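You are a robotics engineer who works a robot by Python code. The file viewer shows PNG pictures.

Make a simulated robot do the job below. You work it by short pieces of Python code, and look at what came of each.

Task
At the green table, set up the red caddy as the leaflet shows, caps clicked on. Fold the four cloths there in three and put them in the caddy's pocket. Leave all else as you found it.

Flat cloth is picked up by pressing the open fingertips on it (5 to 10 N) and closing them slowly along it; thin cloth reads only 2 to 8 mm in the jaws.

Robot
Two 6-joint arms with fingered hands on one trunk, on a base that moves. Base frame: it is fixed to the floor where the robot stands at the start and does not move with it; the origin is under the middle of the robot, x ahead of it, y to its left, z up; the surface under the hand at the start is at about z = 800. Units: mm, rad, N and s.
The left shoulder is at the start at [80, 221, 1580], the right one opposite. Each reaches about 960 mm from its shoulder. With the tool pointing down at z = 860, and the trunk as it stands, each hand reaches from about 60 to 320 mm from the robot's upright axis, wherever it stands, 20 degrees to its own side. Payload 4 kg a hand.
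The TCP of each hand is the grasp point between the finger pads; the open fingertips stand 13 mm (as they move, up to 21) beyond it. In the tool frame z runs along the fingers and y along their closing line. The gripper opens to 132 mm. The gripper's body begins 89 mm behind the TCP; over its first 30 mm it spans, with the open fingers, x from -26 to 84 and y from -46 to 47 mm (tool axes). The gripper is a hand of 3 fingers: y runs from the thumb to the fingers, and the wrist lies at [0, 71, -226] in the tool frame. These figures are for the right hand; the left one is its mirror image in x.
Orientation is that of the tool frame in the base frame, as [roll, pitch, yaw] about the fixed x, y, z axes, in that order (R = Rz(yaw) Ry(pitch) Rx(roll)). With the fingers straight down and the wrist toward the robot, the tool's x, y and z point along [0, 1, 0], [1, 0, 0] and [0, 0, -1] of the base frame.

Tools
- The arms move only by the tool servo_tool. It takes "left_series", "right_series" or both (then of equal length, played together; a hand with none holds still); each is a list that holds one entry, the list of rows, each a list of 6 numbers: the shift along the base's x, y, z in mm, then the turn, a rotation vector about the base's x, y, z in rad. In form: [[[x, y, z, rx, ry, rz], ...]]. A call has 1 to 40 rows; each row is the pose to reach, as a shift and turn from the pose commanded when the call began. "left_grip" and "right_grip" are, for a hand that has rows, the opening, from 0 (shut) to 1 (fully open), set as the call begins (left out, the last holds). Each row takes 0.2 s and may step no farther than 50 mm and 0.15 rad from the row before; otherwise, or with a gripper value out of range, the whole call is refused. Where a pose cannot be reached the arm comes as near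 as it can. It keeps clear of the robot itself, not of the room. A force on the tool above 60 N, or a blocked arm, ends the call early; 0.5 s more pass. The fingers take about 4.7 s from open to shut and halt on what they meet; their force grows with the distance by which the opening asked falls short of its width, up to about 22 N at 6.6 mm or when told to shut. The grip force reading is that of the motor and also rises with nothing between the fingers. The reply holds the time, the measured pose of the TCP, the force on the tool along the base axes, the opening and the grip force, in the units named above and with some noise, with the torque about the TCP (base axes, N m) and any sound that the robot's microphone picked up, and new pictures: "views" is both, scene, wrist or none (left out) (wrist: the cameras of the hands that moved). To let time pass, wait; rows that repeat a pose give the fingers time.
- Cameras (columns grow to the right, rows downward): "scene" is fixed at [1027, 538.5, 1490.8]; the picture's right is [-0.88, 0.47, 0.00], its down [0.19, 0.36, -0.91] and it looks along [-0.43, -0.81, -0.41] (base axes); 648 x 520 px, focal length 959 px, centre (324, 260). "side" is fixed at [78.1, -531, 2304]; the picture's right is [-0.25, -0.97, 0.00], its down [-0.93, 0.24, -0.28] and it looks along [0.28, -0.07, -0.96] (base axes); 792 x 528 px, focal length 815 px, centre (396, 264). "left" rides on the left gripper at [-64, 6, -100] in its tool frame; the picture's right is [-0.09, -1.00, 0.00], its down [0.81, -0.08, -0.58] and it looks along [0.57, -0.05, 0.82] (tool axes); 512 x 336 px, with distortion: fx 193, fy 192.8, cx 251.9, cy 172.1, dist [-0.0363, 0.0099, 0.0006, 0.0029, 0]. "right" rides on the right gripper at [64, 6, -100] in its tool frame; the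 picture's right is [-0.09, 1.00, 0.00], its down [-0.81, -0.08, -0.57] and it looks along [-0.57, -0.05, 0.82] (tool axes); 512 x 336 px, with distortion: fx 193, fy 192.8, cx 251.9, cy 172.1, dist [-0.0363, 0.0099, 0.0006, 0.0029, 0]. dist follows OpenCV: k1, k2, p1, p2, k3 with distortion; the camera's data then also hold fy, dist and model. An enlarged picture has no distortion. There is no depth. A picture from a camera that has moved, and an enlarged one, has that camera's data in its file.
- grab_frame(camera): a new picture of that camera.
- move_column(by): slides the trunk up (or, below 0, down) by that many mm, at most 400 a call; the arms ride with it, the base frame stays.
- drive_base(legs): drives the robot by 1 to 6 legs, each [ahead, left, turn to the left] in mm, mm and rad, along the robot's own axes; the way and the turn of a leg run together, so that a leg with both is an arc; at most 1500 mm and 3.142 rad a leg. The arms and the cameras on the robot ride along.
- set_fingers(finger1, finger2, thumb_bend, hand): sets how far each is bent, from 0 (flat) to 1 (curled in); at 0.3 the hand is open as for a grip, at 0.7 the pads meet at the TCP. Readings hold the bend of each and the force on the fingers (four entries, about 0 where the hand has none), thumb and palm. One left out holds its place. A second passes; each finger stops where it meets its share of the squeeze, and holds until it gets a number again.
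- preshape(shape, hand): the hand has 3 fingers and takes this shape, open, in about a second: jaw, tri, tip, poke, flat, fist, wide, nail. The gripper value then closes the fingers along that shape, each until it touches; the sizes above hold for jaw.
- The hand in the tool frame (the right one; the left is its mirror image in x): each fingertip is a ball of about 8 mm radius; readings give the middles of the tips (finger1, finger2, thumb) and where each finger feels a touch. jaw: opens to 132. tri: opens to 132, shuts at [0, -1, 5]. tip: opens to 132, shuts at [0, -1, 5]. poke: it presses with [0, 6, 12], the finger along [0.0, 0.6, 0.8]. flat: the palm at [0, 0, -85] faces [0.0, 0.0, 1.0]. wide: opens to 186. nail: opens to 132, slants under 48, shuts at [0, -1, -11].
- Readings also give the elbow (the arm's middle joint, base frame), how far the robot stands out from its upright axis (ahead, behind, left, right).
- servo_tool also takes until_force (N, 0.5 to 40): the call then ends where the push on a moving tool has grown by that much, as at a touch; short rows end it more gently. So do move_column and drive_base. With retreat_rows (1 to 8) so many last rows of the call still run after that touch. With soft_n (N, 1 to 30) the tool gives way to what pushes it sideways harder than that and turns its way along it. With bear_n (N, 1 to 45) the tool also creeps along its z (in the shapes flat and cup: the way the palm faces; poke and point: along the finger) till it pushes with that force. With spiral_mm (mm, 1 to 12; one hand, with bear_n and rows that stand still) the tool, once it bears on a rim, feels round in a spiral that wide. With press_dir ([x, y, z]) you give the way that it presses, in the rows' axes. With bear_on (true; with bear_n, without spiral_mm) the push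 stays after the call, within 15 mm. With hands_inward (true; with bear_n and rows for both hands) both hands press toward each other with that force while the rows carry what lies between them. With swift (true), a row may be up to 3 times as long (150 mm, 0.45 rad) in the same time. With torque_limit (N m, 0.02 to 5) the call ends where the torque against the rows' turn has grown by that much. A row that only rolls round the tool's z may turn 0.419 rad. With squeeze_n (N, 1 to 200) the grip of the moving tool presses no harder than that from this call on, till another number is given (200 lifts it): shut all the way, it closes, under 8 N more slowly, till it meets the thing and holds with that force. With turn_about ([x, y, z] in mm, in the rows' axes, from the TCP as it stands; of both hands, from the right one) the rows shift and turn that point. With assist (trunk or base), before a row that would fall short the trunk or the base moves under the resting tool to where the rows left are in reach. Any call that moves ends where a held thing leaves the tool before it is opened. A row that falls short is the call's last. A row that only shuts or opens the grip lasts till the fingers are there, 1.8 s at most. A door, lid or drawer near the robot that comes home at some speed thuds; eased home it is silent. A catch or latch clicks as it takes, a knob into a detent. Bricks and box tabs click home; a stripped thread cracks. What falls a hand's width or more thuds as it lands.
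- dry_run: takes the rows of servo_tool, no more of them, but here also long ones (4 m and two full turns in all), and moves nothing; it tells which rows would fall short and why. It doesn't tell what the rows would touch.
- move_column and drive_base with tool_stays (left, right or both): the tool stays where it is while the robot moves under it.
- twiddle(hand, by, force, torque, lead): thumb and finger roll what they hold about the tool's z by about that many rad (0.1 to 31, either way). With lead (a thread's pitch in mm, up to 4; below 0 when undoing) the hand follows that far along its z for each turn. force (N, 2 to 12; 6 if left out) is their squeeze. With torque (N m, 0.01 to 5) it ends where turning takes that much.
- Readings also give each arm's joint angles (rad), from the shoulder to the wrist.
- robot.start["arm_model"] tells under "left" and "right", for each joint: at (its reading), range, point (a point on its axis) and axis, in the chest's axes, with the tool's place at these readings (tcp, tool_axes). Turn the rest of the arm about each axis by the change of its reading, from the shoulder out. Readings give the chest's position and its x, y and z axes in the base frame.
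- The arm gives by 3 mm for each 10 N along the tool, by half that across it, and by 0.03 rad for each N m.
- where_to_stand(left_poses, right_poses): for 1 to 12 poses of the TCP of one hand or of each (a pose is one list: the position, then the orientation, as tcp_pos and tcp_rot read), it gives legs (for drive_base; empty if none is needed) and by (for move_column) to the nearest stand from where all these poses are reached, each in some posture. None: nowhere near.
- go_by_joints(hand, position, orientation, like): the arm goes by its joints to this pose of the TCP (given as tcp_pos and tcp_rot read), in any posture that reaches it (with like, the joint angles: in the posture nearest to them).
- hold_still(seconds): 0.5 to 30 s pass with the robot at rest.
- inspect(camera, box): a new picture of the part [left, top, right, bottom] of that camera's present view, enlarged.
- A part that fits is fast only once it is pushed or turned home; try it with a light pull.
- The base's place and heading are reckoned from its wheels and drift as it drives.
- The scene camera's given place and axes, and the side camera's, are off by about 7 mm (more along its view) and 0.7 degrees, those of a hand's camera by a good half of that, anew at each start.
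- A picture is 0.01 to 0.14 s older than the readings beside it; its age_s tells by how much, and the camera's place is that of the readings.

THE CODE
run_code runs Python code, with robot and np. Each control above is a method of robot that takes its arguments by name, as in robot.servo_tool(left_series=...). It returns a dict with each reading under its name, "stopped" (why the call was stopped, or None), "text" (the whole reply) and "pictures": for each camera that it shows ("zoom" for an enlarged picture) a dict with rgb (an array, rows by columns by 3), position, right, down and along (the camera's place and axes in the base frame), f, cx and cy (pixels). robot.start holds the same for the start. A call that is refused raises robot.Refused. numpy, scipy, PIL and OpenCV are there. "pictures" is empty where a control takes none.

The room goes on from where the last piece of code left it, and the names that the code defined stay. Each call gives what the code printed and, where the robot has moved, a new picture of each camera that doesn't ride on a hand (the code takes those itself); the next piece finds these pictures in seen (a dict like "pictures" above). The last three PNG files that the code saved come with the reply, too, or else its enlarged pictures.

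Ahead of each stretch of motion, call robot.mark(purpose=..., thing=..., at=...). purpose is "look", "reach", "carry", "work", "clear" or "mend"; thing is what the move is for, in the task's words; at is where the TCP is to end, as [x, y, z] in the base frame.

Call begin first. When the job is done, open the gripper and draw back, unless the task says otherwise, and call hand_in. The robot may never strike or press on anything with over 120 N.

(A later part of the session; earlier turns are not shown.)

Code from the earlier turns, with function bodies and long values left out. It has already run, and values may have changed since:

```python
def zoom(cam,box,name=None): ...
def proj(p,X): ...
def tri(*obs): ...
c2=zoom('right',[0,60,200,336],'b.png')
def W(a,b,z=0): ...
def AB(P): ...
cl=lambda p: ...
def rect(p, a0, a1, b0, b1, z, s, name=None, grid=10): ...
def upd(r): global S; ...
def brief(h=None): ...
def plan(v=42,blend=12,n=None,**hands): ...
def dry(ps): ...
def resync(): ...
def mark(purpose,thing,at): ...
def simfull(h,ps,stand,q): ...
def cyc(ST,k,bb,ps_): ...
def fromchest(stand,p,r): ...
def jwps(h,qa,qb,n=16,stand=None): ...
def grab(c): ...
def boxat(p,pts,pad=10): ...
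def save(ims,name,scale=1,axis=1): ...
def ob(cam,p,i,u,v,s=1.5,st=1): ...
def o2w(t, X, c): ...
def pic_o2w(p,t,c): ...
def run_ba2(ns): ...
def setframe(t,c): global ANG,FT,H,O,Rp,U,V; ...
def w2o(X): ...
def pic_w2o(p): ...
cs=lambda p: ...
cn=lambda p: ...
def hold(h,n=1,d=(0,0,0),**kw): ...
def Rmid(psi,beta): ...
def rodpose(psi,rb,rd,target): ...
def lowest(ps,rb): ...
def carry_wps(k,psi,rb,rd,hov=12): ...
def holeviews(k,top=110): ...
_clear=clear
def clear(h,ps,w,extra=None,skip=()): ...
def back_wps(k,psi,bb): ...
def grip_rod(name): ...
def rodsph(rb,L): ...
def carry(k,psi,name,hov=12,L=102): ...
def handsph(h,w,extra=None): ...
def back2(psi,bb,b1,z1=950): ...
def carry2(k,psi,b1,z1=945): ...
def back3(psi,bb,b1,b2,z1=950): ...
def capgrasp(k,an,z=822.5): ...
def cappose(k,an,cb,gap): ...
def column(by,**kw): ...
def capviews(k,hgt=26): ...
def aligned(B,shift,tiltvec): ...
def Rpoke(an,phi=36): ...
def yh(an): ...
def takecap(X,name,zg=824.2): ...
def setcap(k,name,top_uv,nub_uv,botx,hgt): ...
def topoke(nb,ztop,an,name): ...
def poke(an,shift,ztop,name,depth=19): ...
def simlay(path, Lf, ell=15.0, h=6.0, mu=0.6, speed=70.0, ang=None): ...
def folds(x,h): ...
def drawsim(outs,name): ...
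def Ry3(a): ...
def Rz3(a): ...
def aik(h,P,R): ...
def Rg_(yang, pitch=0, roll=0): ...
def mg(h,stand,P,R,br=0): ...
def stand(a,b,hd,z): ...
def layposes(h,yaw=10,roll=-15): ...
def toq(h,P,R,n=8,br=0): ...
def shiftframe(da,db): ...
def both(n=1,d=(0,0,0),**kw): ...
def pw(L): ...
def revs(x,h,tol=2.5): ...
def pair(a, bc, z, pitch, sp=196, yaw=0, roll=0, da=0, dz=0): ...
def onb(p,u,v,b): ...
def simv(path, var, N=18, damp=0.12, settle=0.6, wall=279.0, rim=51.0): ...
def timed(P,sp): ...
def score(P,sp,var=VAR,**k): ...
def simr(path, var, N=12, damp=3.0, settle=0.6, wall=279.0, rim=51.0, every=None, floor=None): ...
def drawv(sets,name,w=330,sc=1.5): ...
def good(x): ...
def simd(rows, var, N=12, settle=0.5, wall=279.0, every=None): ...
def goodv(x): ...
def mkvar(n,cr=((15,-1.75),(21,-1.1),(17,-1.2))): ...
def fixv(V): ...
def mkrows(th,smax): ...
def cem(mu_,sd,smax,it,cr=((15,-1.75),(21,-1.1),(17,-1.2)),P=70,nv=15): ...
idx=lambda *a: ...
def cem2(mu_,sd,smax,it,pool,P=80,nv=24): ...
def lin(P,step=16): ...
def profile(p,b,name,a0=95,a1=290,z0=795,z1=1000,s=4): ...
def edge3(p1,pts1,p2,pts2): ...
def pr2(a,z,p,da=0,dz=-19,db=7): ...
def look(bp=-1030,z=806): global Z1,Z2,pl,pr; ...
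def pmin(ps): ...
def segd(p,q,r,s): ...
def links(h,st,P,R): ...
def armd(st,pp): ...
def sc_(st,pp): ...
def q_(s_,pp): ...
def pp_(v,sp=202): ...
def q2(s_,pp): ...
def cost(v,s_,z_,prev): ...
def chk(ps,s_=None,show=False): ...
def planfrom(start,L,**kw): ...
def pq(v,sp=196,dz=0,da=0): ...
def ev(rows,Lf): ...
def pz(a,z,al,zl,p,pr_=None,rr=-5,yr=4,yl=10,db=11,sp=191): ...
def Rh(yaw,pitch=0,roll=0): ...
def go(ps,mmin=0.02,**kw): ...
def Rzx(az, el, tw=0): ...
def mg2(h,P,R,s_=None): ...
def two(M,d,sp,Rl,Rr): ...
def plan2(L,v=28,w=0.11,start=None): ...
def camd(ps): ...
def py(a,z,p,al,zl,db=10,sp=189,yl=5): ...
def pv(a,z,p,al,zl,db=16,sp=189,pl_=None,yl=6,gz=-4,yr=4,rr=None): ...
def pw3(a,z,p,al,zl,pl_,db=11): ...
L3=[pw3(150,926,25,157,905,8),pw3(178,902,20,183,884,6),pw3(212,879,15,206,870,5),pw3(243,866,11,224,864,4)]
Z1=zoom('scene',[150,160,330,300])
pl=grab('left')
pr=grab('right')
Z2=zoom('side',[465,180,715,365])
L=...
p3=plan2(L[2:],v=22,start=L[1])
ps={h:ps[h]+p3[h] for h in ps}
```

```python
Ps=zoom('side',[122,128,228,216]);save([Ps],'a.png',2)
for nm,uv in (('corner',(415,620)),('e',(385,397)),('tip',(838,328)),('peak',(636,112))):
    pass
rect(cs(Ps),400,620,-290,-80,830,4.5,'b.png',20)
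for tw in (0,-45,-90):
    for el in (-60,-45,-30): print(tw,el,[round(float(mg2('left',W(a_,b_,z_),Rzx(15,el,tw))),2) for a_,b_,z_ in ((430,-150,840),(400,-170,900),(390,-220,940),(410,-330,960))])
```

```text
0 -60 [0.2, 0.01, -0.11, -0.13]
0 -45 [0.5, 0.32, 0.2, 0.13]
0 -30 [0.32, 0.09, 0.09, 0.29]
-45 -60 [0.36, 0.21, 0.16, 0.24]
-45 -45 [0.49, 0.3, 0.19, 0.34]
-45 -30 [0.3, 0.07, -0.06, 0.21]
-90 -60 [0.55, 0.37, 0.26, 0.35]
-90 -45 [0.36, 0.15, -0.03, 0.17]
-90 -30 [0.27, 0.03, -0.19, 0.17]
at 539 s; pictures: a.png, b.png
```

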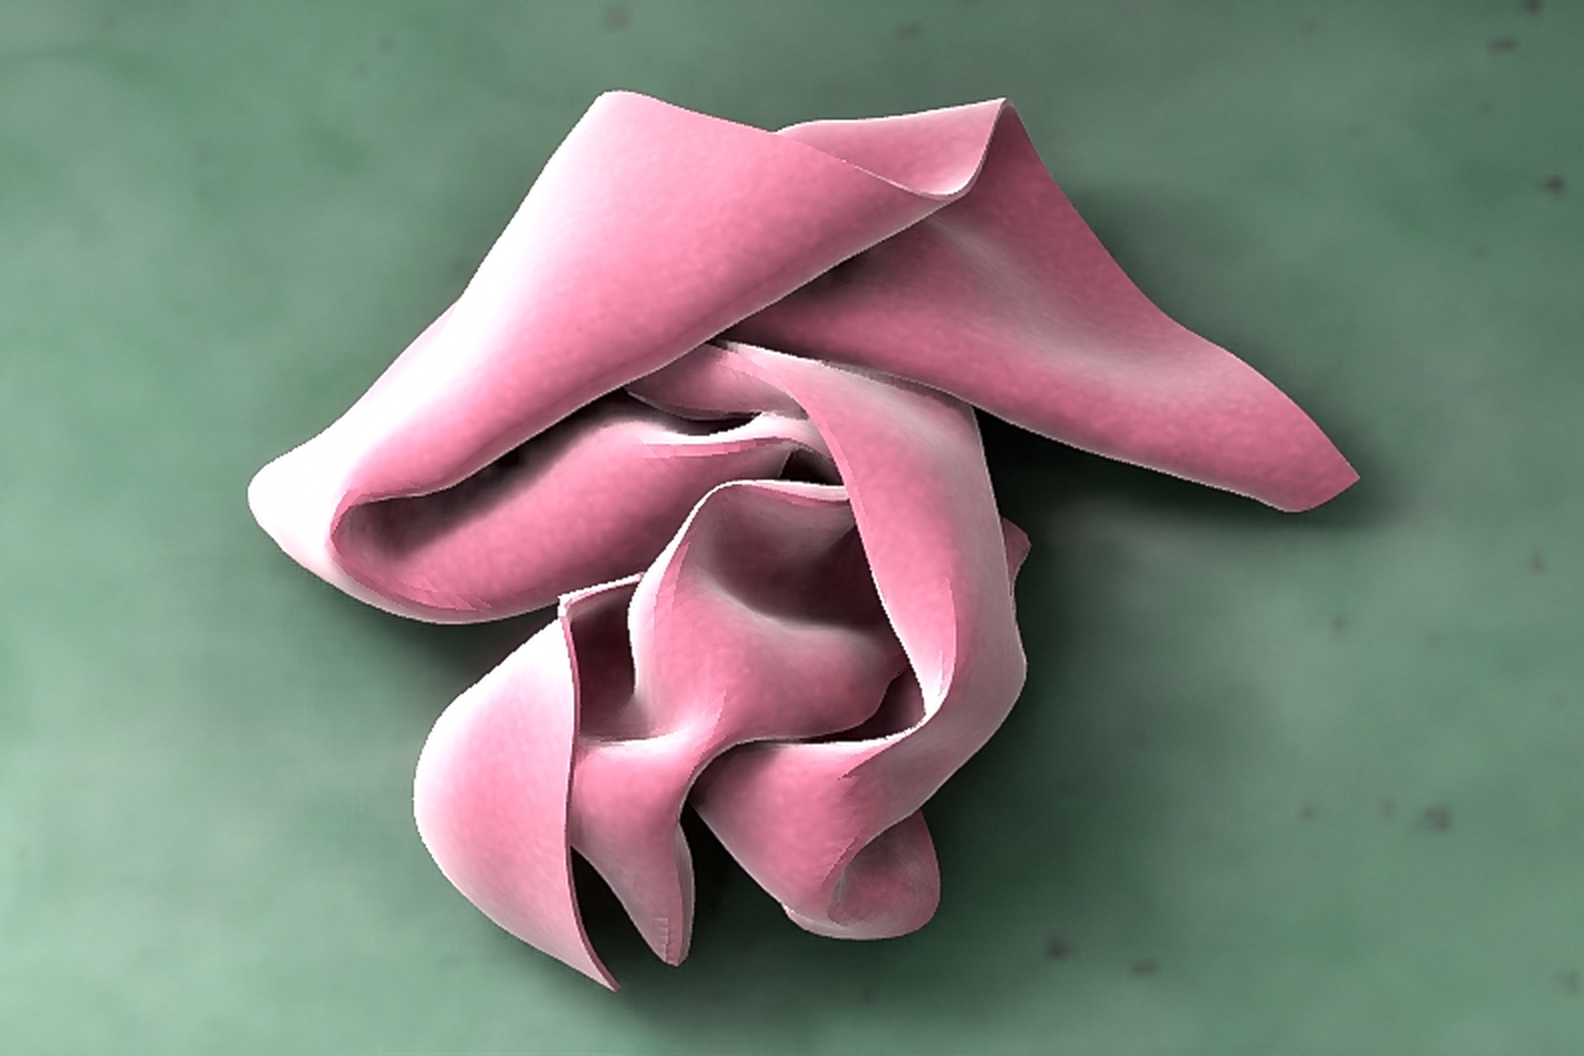

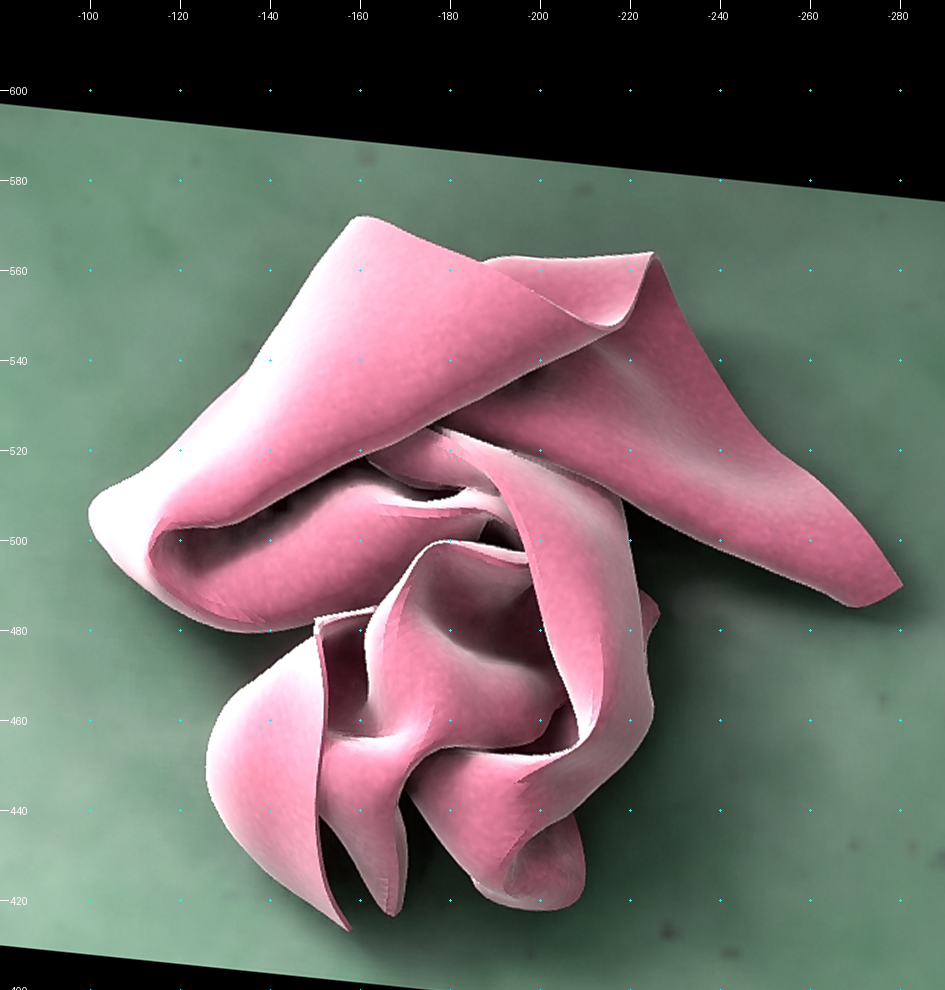

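```python
resync()
ps=plan(v=44,blend=60,left=[(W(320,-600,985),Rzx(-8,-40,-10)),(W(410,-340,965),Rzx(3,-45,-28)),(W(385,-205,915),Rzx(10,-48,-30))]);print(clear('left',ps['left'],25))
mark('reach','pink cloth',W(425,-155,830))
go(ps,grip={'left':0.18});brief('left')
pl=grab('left');Z4=zoom('left',[150,60,400,260]);save([pl],'b.png',2.5);save([Z4],'a.png',3);Zc=zoom('side',[465,205,675,345]);rect(cs(Zc),100,300,-1070,-740,835,4,'c.png',grid=10)
```

```text
{}
{'n': 16, 'l': (np.float64(0.26), 5), 'r': (np.float64(0.28), 0), 'd': (171, 0)}
t=542.9 stop=None
left: ab=[ 385.6  -203.85  914.8 ] F=[-0.7, 1.1, -0.4] M=[-0.18, -0.2, -0.04] w=21.2 gf=0.2 ff=[0.1, 0.1, 0.0, 0.0, 0.0, 0.0] tips=[[-11.7, 20.3, 6.2], [11.1, 19.1, 6.4], [-0.1, -20.9, 4.6]] q=[0.586, -0.173, 0.0, 1.983, 0.33, -1.696, 0.45]
at 543 s; pictures: scene, side, b.png, a.png, c.png
```

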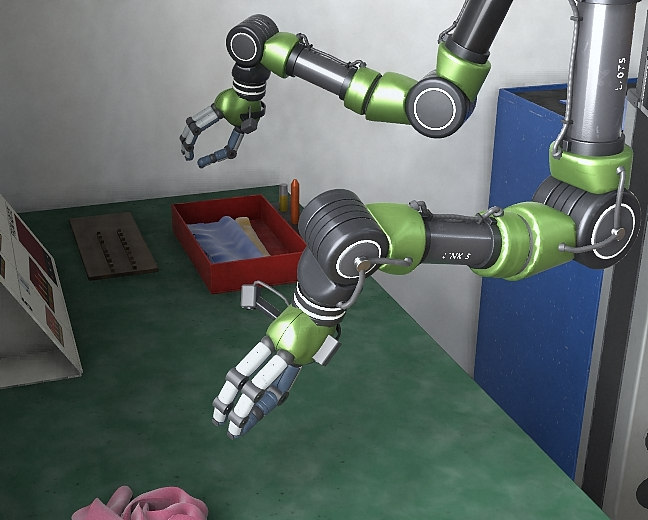

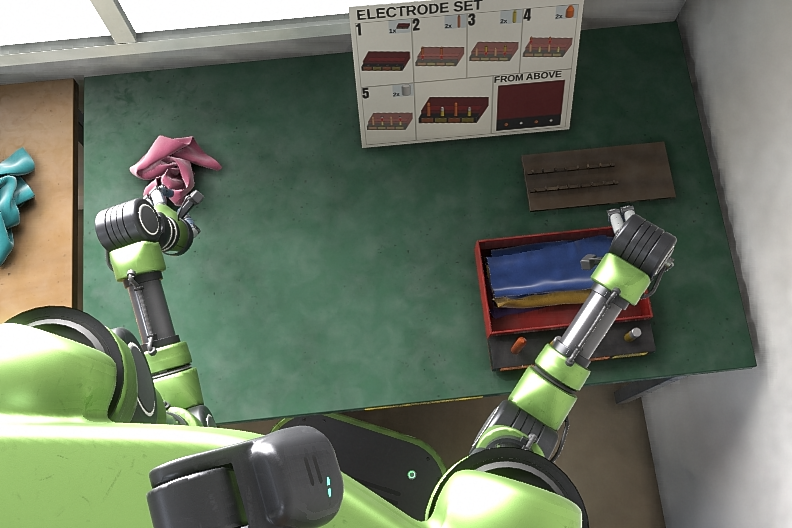

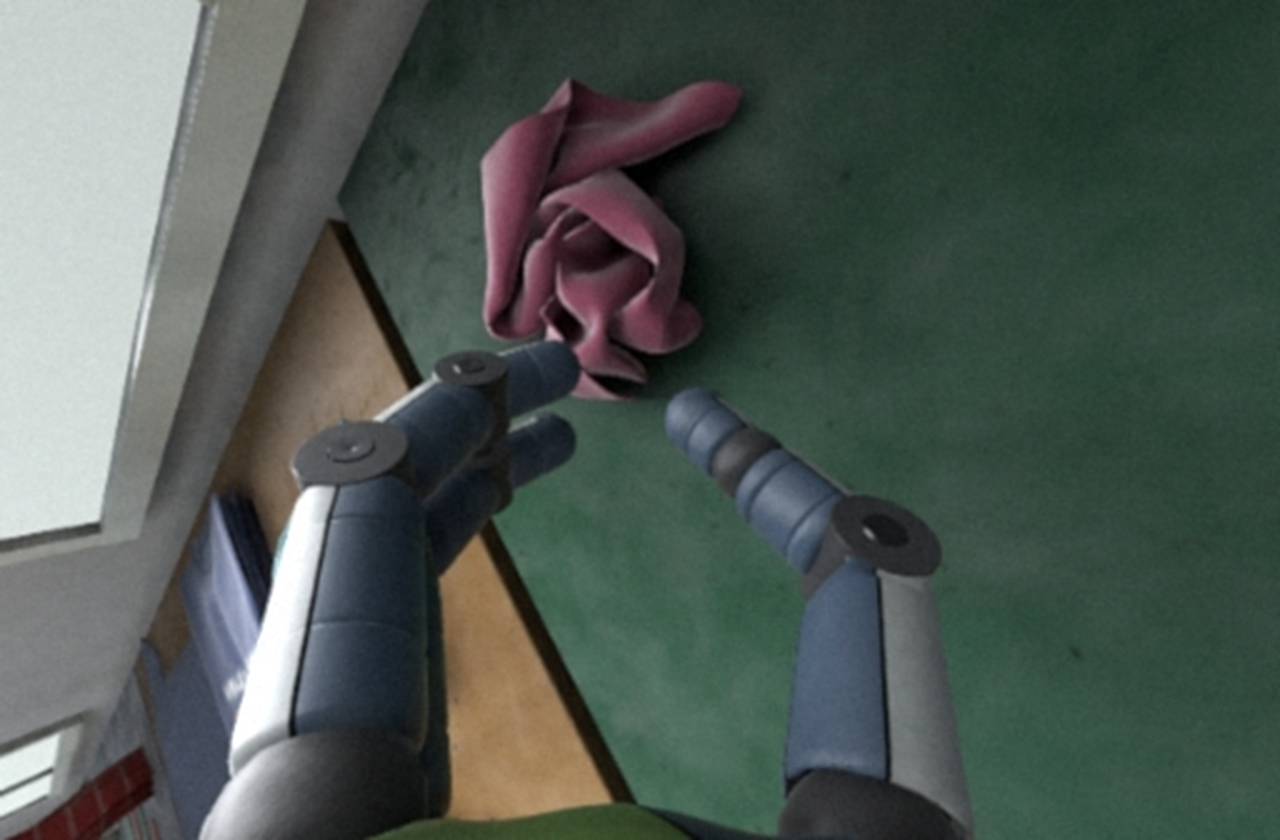

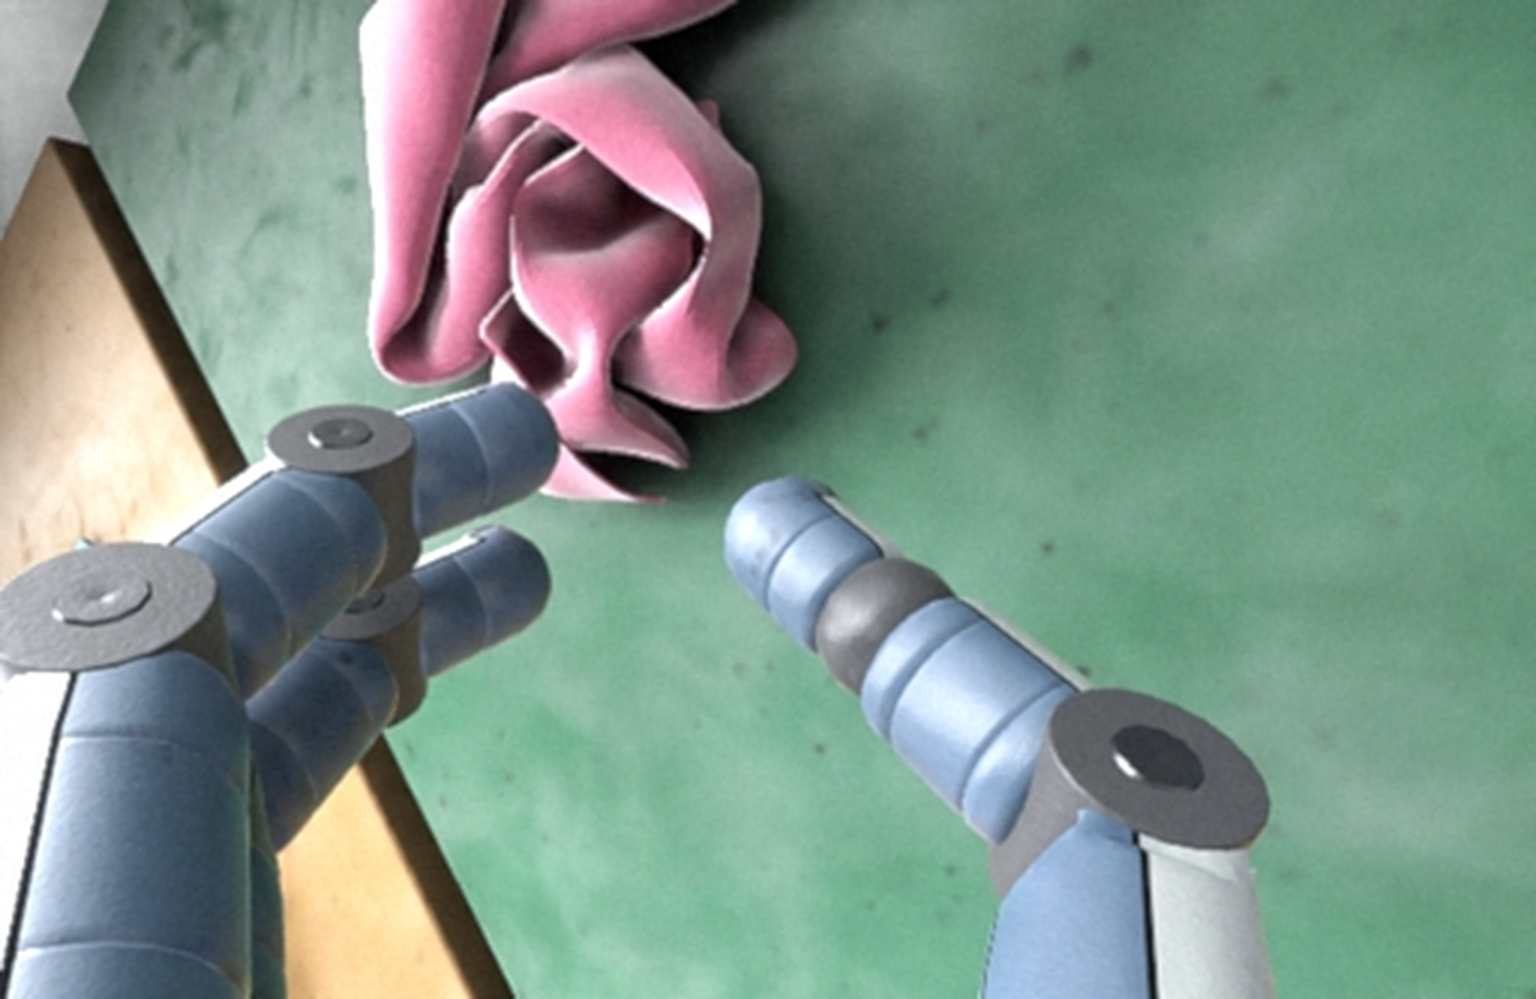

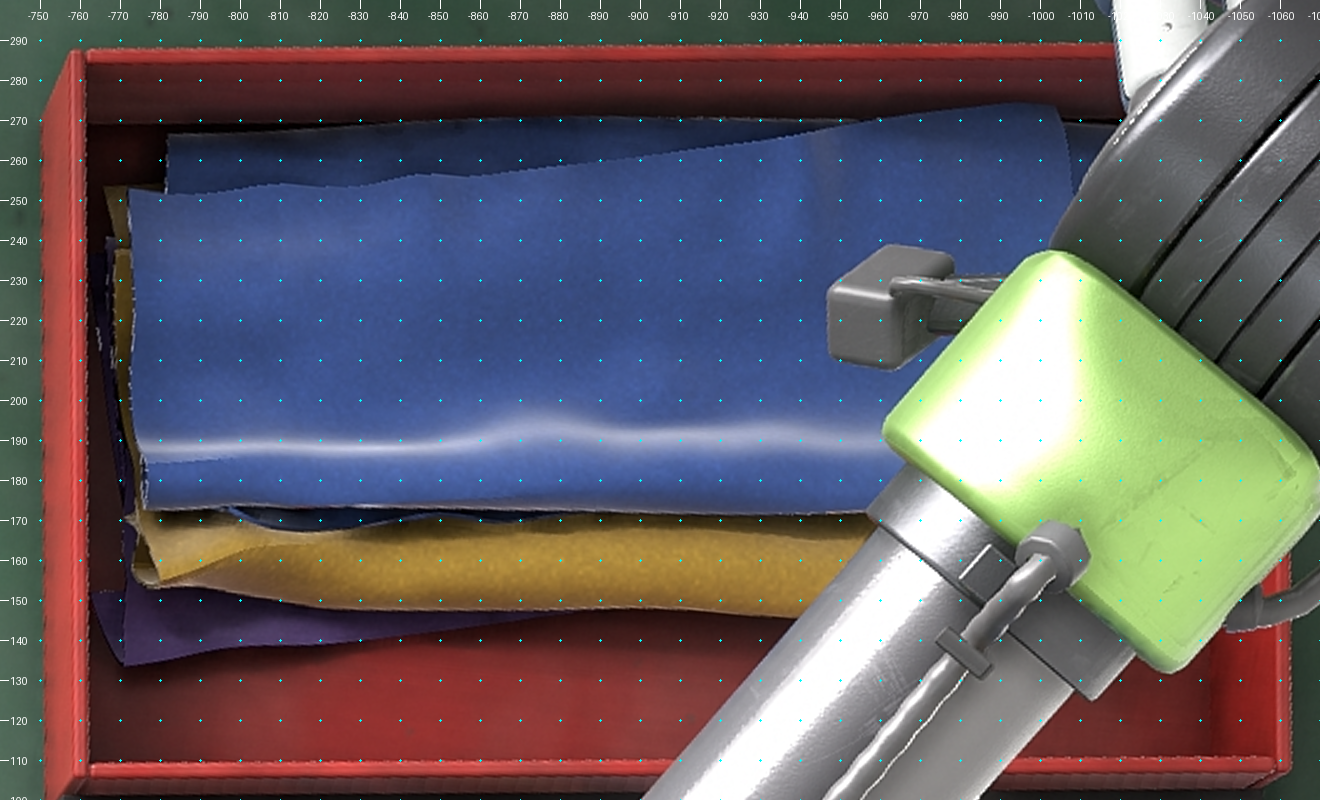

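```python
A,B=cs(Ps),cl(Z4)
for nm,p,q in (('corner',(616,990),(666,500)),('top',(563,600),(484,328)),('nb',(678,962),(686,465)),('cross',(570,848),(562,445))):
    X,e=tri((A,p[0]/2,p[1]/2),(B,q[0]/3,q[1]/3));print(nm,AB(X),e)
for nm,p,q in (('peak',(1005,100),(570,80)),('tip',(1360,480),(742,92)),('ridge',(1290,510),(738,108)),('far',(615,93),(482,162))):
    X,e=tri((A,p[0]/2,p[1]/2),(cl(pl),q[0]/2.5,q[1]/2.5));print(nm,AB(X),e)
e1=[(u/2,v/2) for u,v in ((616,990),(585,950),(572,890),(567,840),(575,750),(577,680),(563,600))]
print(edge3(B,[(u/3,v/3) for u,v in ((640,497),(610,483),(585,465),(565,445),(525,385),(500,355))],A,e1))
e2=[(u/2,v/2) for u,v in ((616,990),(560,960),(490,915),(440,870),(415,810))]
print(edge3(B,[(u/3,v/3) for u,v in ((630,501),(590,500),(560,497),(542,490))],A,e2))
```

```text
corner [ 423.23 -150.67  804.4 ] [0.2, 0.2]
top [ 475.79 -153.53  842.5 ] [0.7, 0.7]
nb [ 427.79 -160.52  802.7 ] [0.2, 0.2]
cross [ 437.78 -152.8   837.7 ] [2.2, 2.2]
peak [ 569.03 -222.    819.5 ] [0.7, 0.7]
tip [ 503.09 -275.06  800.2 ] [0.0, 0.0]
ridge [ 488.88 -268.44  818.5 ] [2.3, 2.3]
far [ 568.34 -163.19  837.2 ] [0.5, 0.5]
[(array([ 425.6, -149.3,  812.9]), np.float64(0.1)), (array([ 430.4, -149.5,  822.5]), np.float64(0.1)), (array([ 435.5, -150.6,  830.1]), np.float64(0.1)), (array([ 440.5, -152.2,  835.8]), np.float64(0.2)), (array([ 455.6, -155.8,  843.2]), np.float64(0.2)), (array([ 463.6, -156.7,  847.4]), np.float64(0.0))]
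[(array([ 428.7, -142.3,  806.7]), np.float64(0.0)), (array([ 435.4, -133.3,  809.9]), np.float64(0.0)), (array([ 440.3, -128. ,  814.2]), np.float64(0.1)), (array([ 445. , -124.7,  815.3]), np.float64(0.2))]
at 543 s; pictures: none, as the robot has not moved
```

```python
G=(W(500,-254,817),Rh(-33,8))
ps=plan(v=30,blend=20,left=[(W(445,-235,905),Rh(-15,36,5)),(W(490,-250,858),Rh(-31,22)),(W(498,-253,830),Rh(-33,13))]);print(chk(ps))
print([round(float(mg2('left',G[0],Rh(-33,p_))),2) for p_ in (0,4,8,12)])
mark('reach','pink cloth',G[0])
ps=plan(v=30,blend=20,left=[(W(445,-235,905),Rh(-15,36,5)),(W(492,-251,850),Rh(-31,21))])
go(ps,grip={'left':0.25});brief('left')
pl=grab('left');rect(cl(pl),430,570,-320,-180,812,5,'a.png',10);save([pl],'b.png',2.5)
```

```text
{'n': 17, 'l': (np.float64(0.12), 12), 'r': (np.float64(0.28), 0), 'd': (488, 0)}
[-1.0, 0.09, 0.2, 0.21]
{'n': 15, 'l': (np.float64(0.13), 12), 'r': (np.float64(0.28), 0), 'd': (488, 0)}
t=547.2 stop=None
left: ab=[ 493.48 -251.4   849.4 ] F=[0.0, 1.3, -0.5] M=[-0.24, -0.04, -0.03] w=30.4 gf=0.1 ff=[0.0, 0.0, 0.0, 0.1, 0.0, 0.0] tips=[[-11.5, 25.5, 6.0], [12.3, 23.9, 5.6], [0.3, -25.9, 4.3]] q=[0.405, 0.368, 0.0, 1.218, -0.178, -1.862, -0.574]
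at 547 s; pictures: scene, side, a.png, b.png
```

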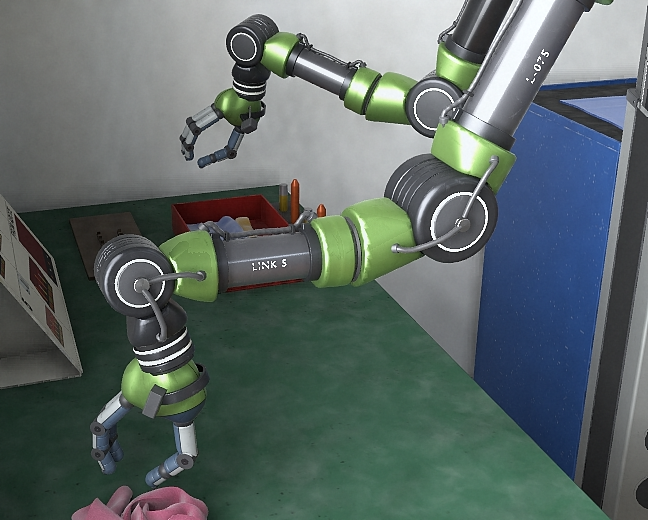

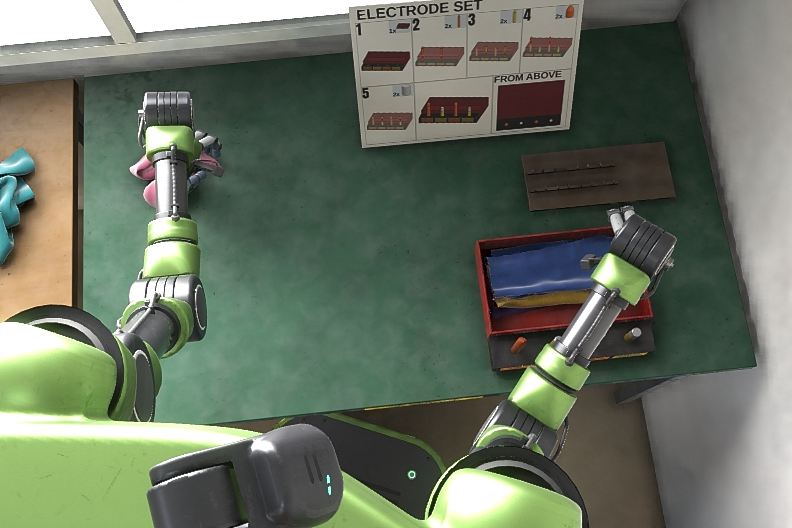

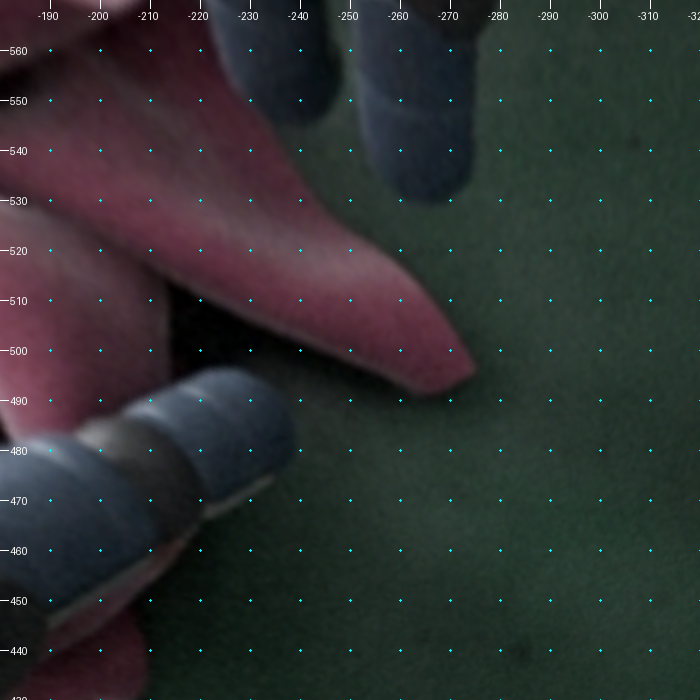

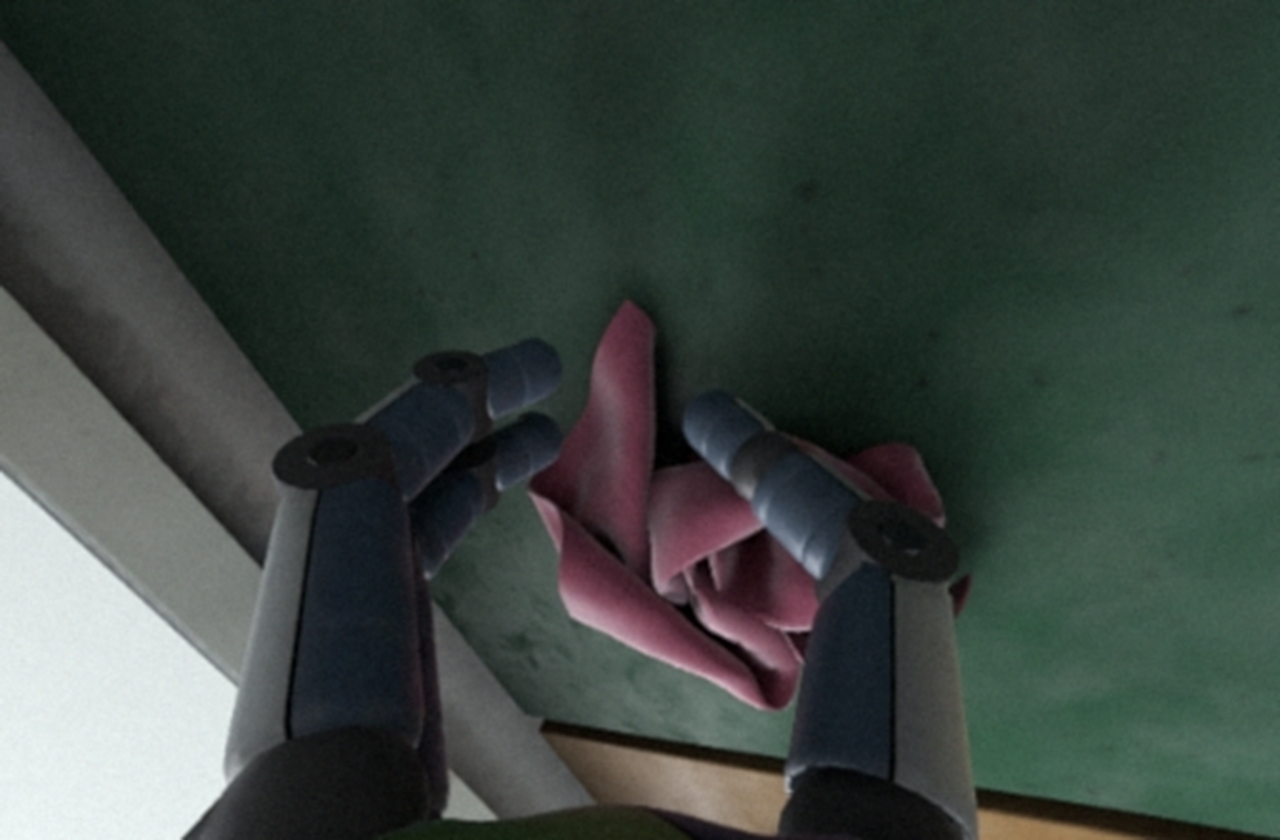

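```python
ps=plan(v=14,blend=5,left=[(W(503,-252,831),Rh(-33,13)),(W(505,-252,822),Rh(-33,8))])
go(ps);hold('left',2,bear_n=4);brief('left')
hold('left',7,grip={'left':0},bear_n=4,squeeze_n=12);brief('left');resync()
a3=zoom('left',[190,100,320,210]);save([a3],'b.png',1.5)
Lw=[(W(495,-258,852),Rh(-32,20)),(W(470,-310,960),Rh(-28,50)),(W(415,-410,1120),Rh(-25,78)),(W(345,-520,1300),Rzx(-30,12,10))]
ps=plan(v=34,blend=30,left=Lw);print(chk(ps))
```

```text
{'n': 7, 'l': (np.float64(0.15), 0), 'r': (np.float64(0.28), 0), 'd': (541, 0)}
t=550.2 stop=None
left: ab=[ 506.56 -252.42  818.4 ] F=[0.1, 1.9, -0.1] M=[-0.3, 0.01, 0.01] w=30.4 gf=0.0 ff=[0.0, 0.0, 0.0, 0.0, 0.2, 0.1] tips=[[-11.5, 25.5, 6.0], [12.3, 23.9, 5.6], [0.1, -24.1, 5.0]] q=[0.354, 0.616, 0.0, 0.716, -0.274, -1.808, -0.525]
t=553.4 stop=None
left: ab=[ 508.02 -252.72  816.1 ] F=[0.0, 0.6, 4.0] M=[-0.21, 0.08, 0.0] w=0.0 gf=12.1 ff=[0.0, 0.0, 0.0, 0.1, 1.8, 0.0] tips=[[-12.3, 5.7, 6.4], [12.2, 5.2, 6.6], [-0.4, -7.1, 5.0]] q=[0.353, 0.639, 0.0, 0.665, -0.274, -1.789, -0.518]
{'n': 21, 'l': (np.float64(-0.01), 20), 'r': (np.float64(0.28), 0), 'd': (444, 20)}
at 553 s; pictures: scene, side, b.png
```

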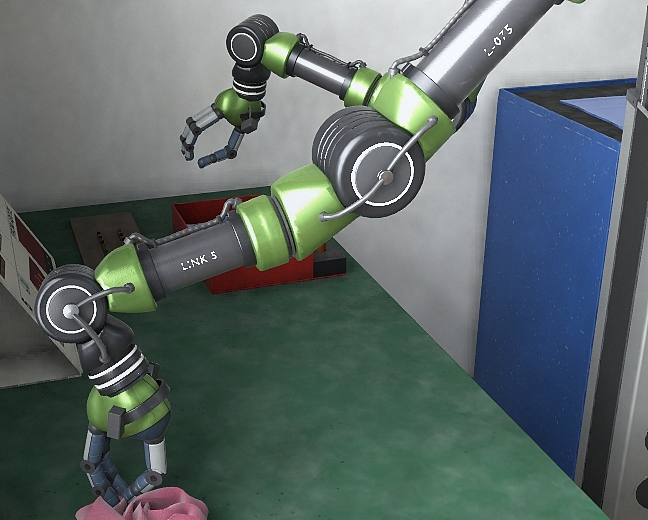

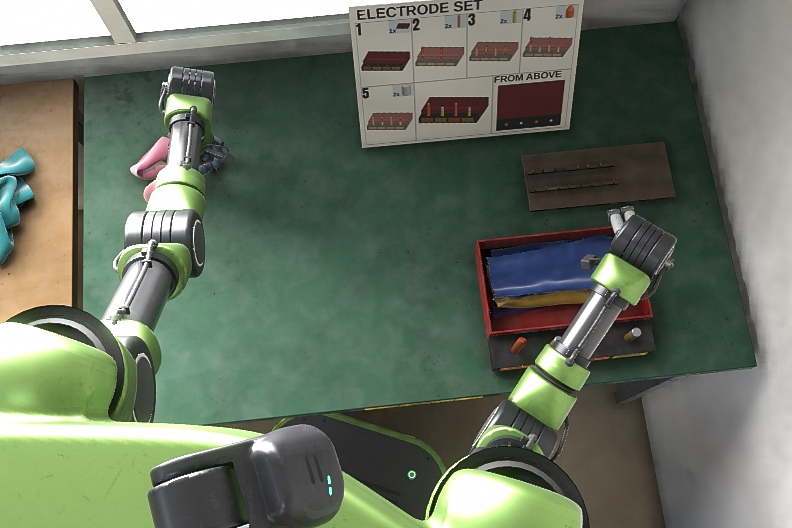

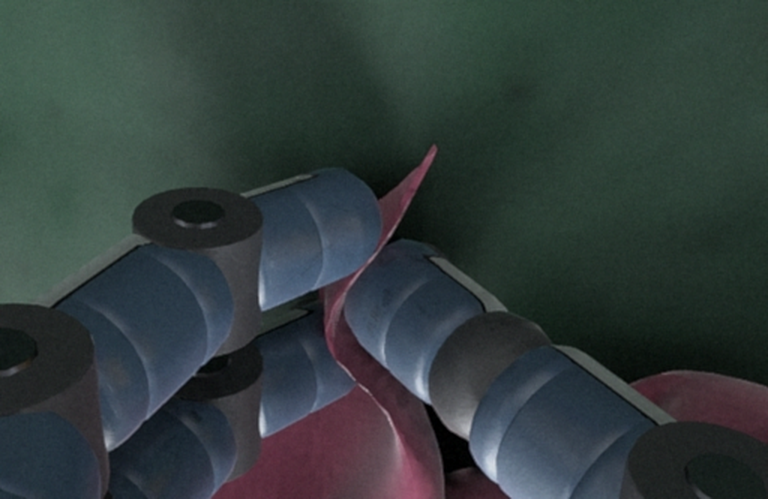

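```python
Lw=[(W(495,-258,852),Rh(-32,20)),(W(470,-310,960),Rh(-28,50)),(W(420,-410,1120),Rh(-25,78)),(W(365,-535,1300),Rzx(-22,16,5))]
Rw=[(W(235,-900,1020),Rzx(-3,-27,25)),(W(220,-780,1040),Rzx(3,-15,62)),(W(195,-660,1035),Rzx(15,-5,90))]
ps=plan(v=34,blend=30,left=Lw,right=Rw);print(clear('right',ps['right'],40))
mark('carry','pink cloth',Lw[-1][0])
go(ps,grip={'right':0.3});upd(robot.hold_still(seconds=1.5));brief()
Z1=zoom('scene',[40,0,420,330]);Z2=zoom('side',[250,70,470,250]);pr=grab('right');save([Z1],'a.png',1.8);save([Z2],'b.png',1.5);save([pr],'c.png',2.5)
```

```text
{}
{'n': 22, 'l': (np.float64(0.1), 19), 'r': (np.float64(0.09), 18), 'd': (412, 21)}
t=560.2 stop=None
left: ab=[ 364.01 -535.12 1298.4 ] F=[-1.4, 1.2, -0.1] M=[-0.02, 0.01, -0.1] w=0.0 gf=12.1 ff=[0.1, 0.1, 0.1, 0.0, 0.0, 0.1] tips=[[-11.4, 5.5, 6.5], [11.9, 5.3, 6.5], [-0.4, -7.1, 5.0]] q=[-0.463, -0.068, 0.0, 2.461, -0.513, -1.328, 0.279]
right: ab=[ 194.66 -660.13 1035.3 ] F=[-0.4, -1.8, -0.1] M=[-0.02, -0.08, 0.33] w=40.0 gf=0.1 ff=[0.0, 0.0, 0.0, 0.0, 0.0, 0.0] tips=[[11.7, 29.0, 5.2], [-11.8, 28.0, 4.7], [-0.5, -29.1, 5.0]] q=[0.185, -0.363, 0.0, 1.937, 1.504, -1.548, 0.063]
at 562 s; pictures: scene, side, a.png, b.png, c.png
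```

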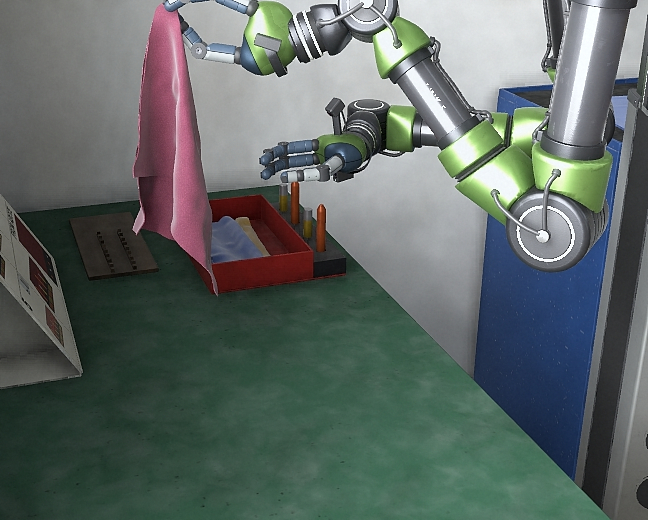

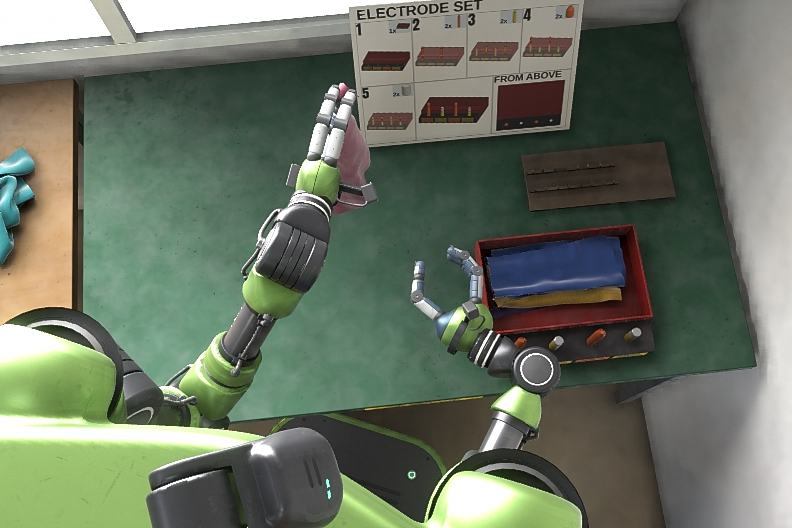

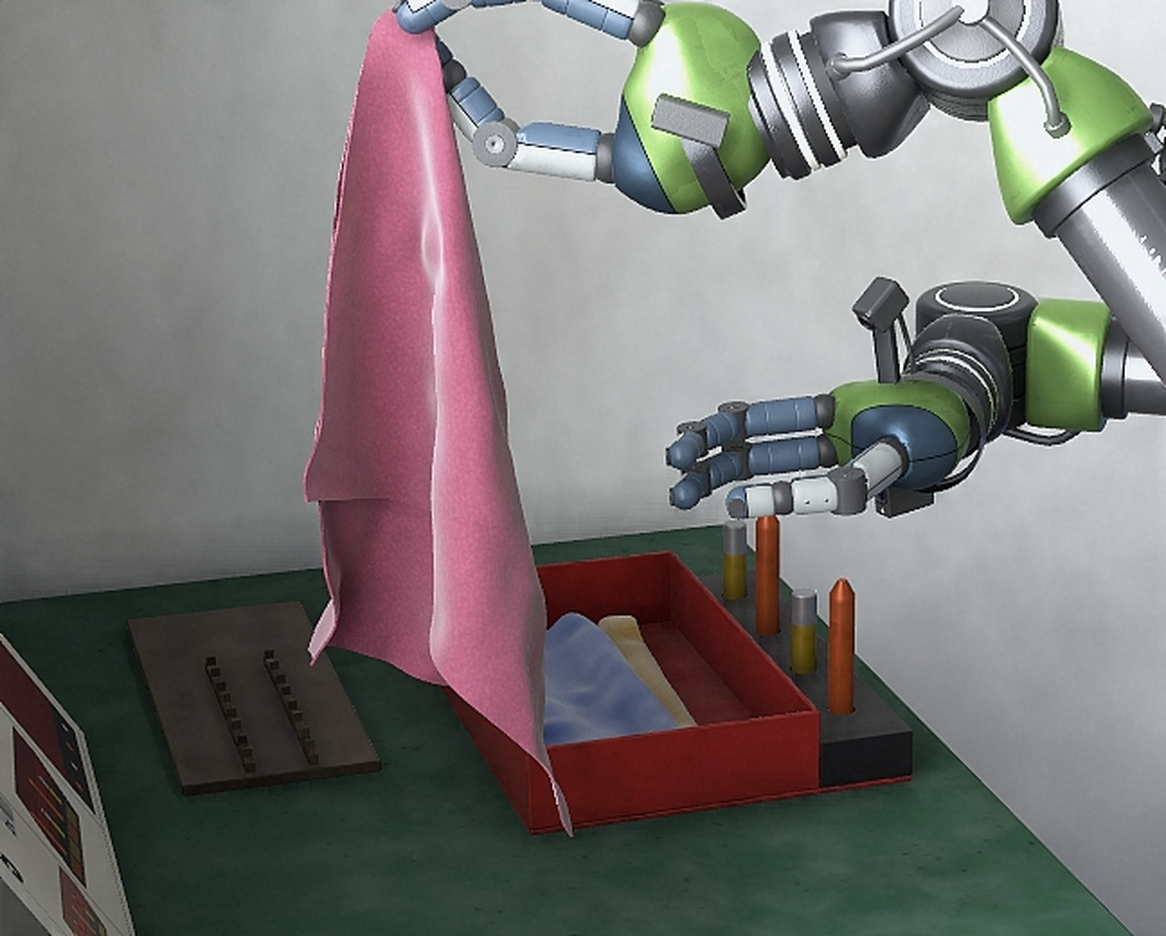

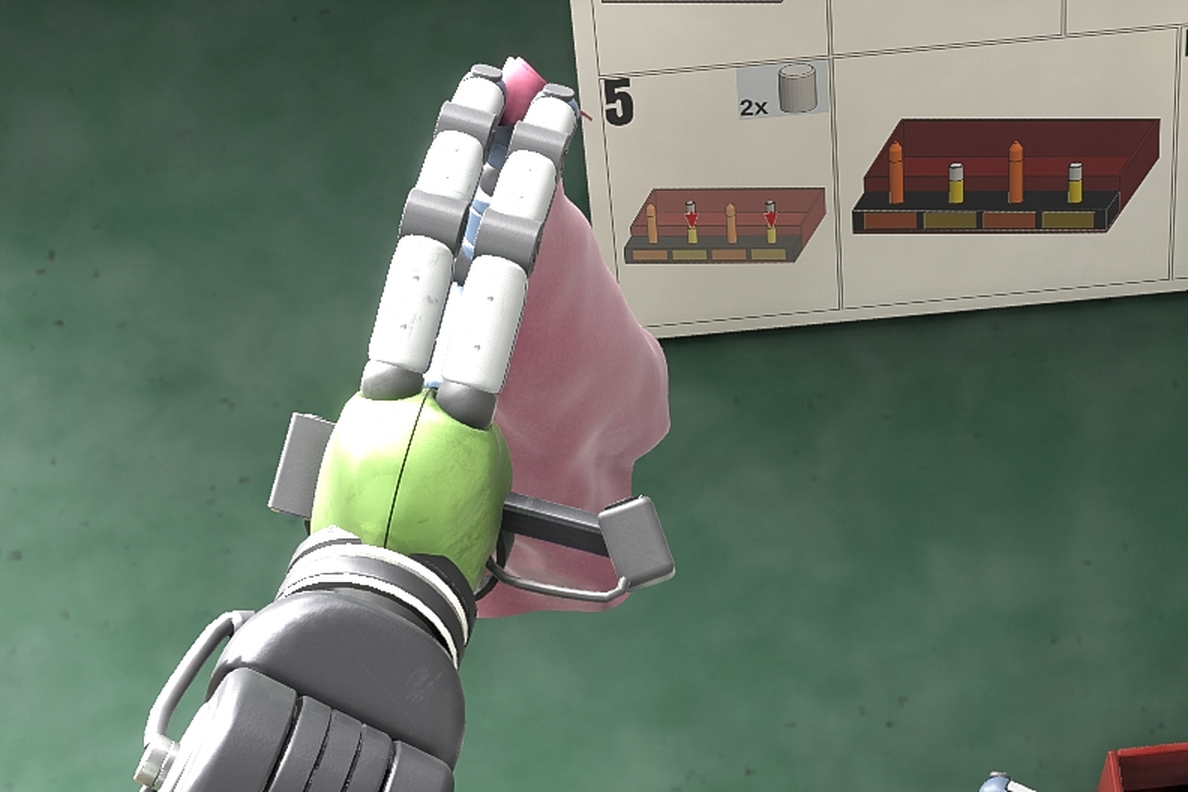

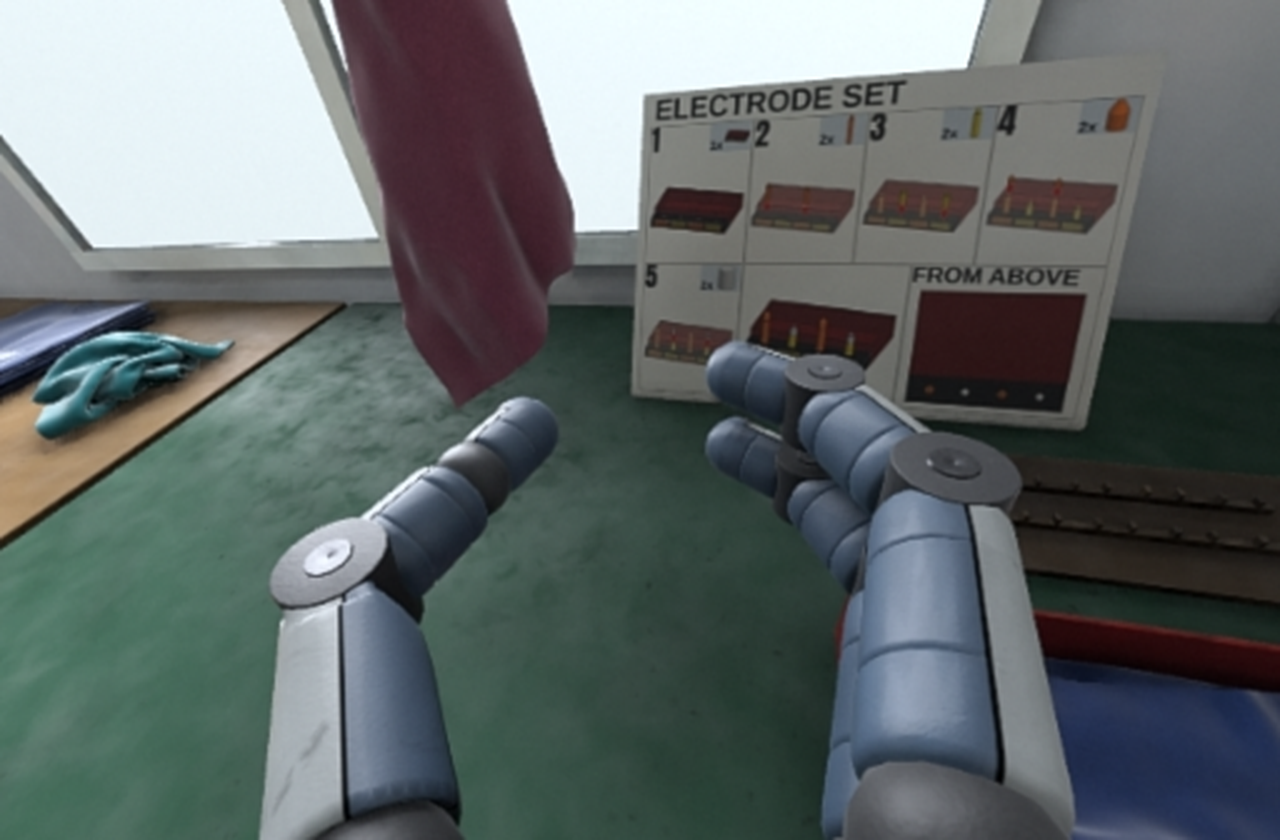

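```python
print(brief('left'),brief('right'))
```

```text
t=560.2 stop=None
left: ab=[ 364.01 -535.12 1298.4 ] F=[-1.4, 1.2, -0.1] M=[-0.02, 0.01, -0.1] w=0.0 gf=12.1 ff=[0.1, 0.1, 0.1, 0.0, 0.0, 0.1] tips=[[-11.4, 5.5, 6.5], [11.9, 5.3, 6.5], [-0.4, -7.1, 5.0]] q=[-0.463, -0.068, 0.0, 2.461, -0.513, -1.328, 0.279]
t=560.2 stop=None
right: ab=[ 194.66 -660.13 1035.3 ] F=[-0.4, -1.8, -0.1] M=[-0.02, -0.08, 0.33] w=40.0 gf=0.1 ff=[0.0, 0.0, 0.0, 0.0, 0.0, 0.0] tips=[[11.7, 29.0, 5.2], [-11.8, 28.0, 4.7], [-0.5, -29.1, 5.0]] q=[0.185, -0.363, 0.0, 1.937, 1.504, -1.548, 0.063]
None None
at 562 s; pictures: none, as the robot has not moved
```

```python
ps_=grab('scene');pn_=grab('side');pr=grab('right');pl=grab('left')
c=proj(ps_,W(330,-540,1100));print(c)
Z1=zoom('scene',[int(c[0]-130),int(c[1]-190),int(c[0]+130),int(c[1]+200)])
c2=proj(pn_,W(330,-540,1100));print(c2)
Z2=zoom('side',[int(c2[0]-110),int(c2[1]-110),int(c2[0]+110),int(c2[1]+110)])
print(Z1['rgb'].shape,Z2['rgb'].shape)
save([Z1],'a.png',1.8);save([Z2],'b.png',1.5);save([pr],'c.png',2.5)
```

```text
[229.06 158.63]
Traceback (most recent call last):
  File "code262", line 4, in <module>
    Z1=zoom('scene',[int(c[0]-130),int(c[1]-190),int(c[0]+130),int(c[1]+200)])
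  File "code2", line 3, in zoom
    r=robot.inspect(camera=cam,box=box)
Refused: -31 is not a number from 0 to 520
at 567 s; pictures: none, as the robot has not moved
```

```python
Z1=zoom('scene',[130,0,370,330])
c2=proj(pn_,W(330,-540,1100));print(c2)
Z2=zoom('side',[int(c2[0]-110),int(c2[1]-110),int(c2[0]+110),int(c2[1]+110)])
print(Z1['rgb'].shape,Z2['rgb'].shape)
save([Z1],'a.png',1.8);save([Z2],'b.png',1.5);save([pr],'c.png',2.5)
```

```text
[352.66 180.02]
(520, 648, 3) (528, 792, 3)
at 568 s; pictures: a.png, b.png, c.png
```

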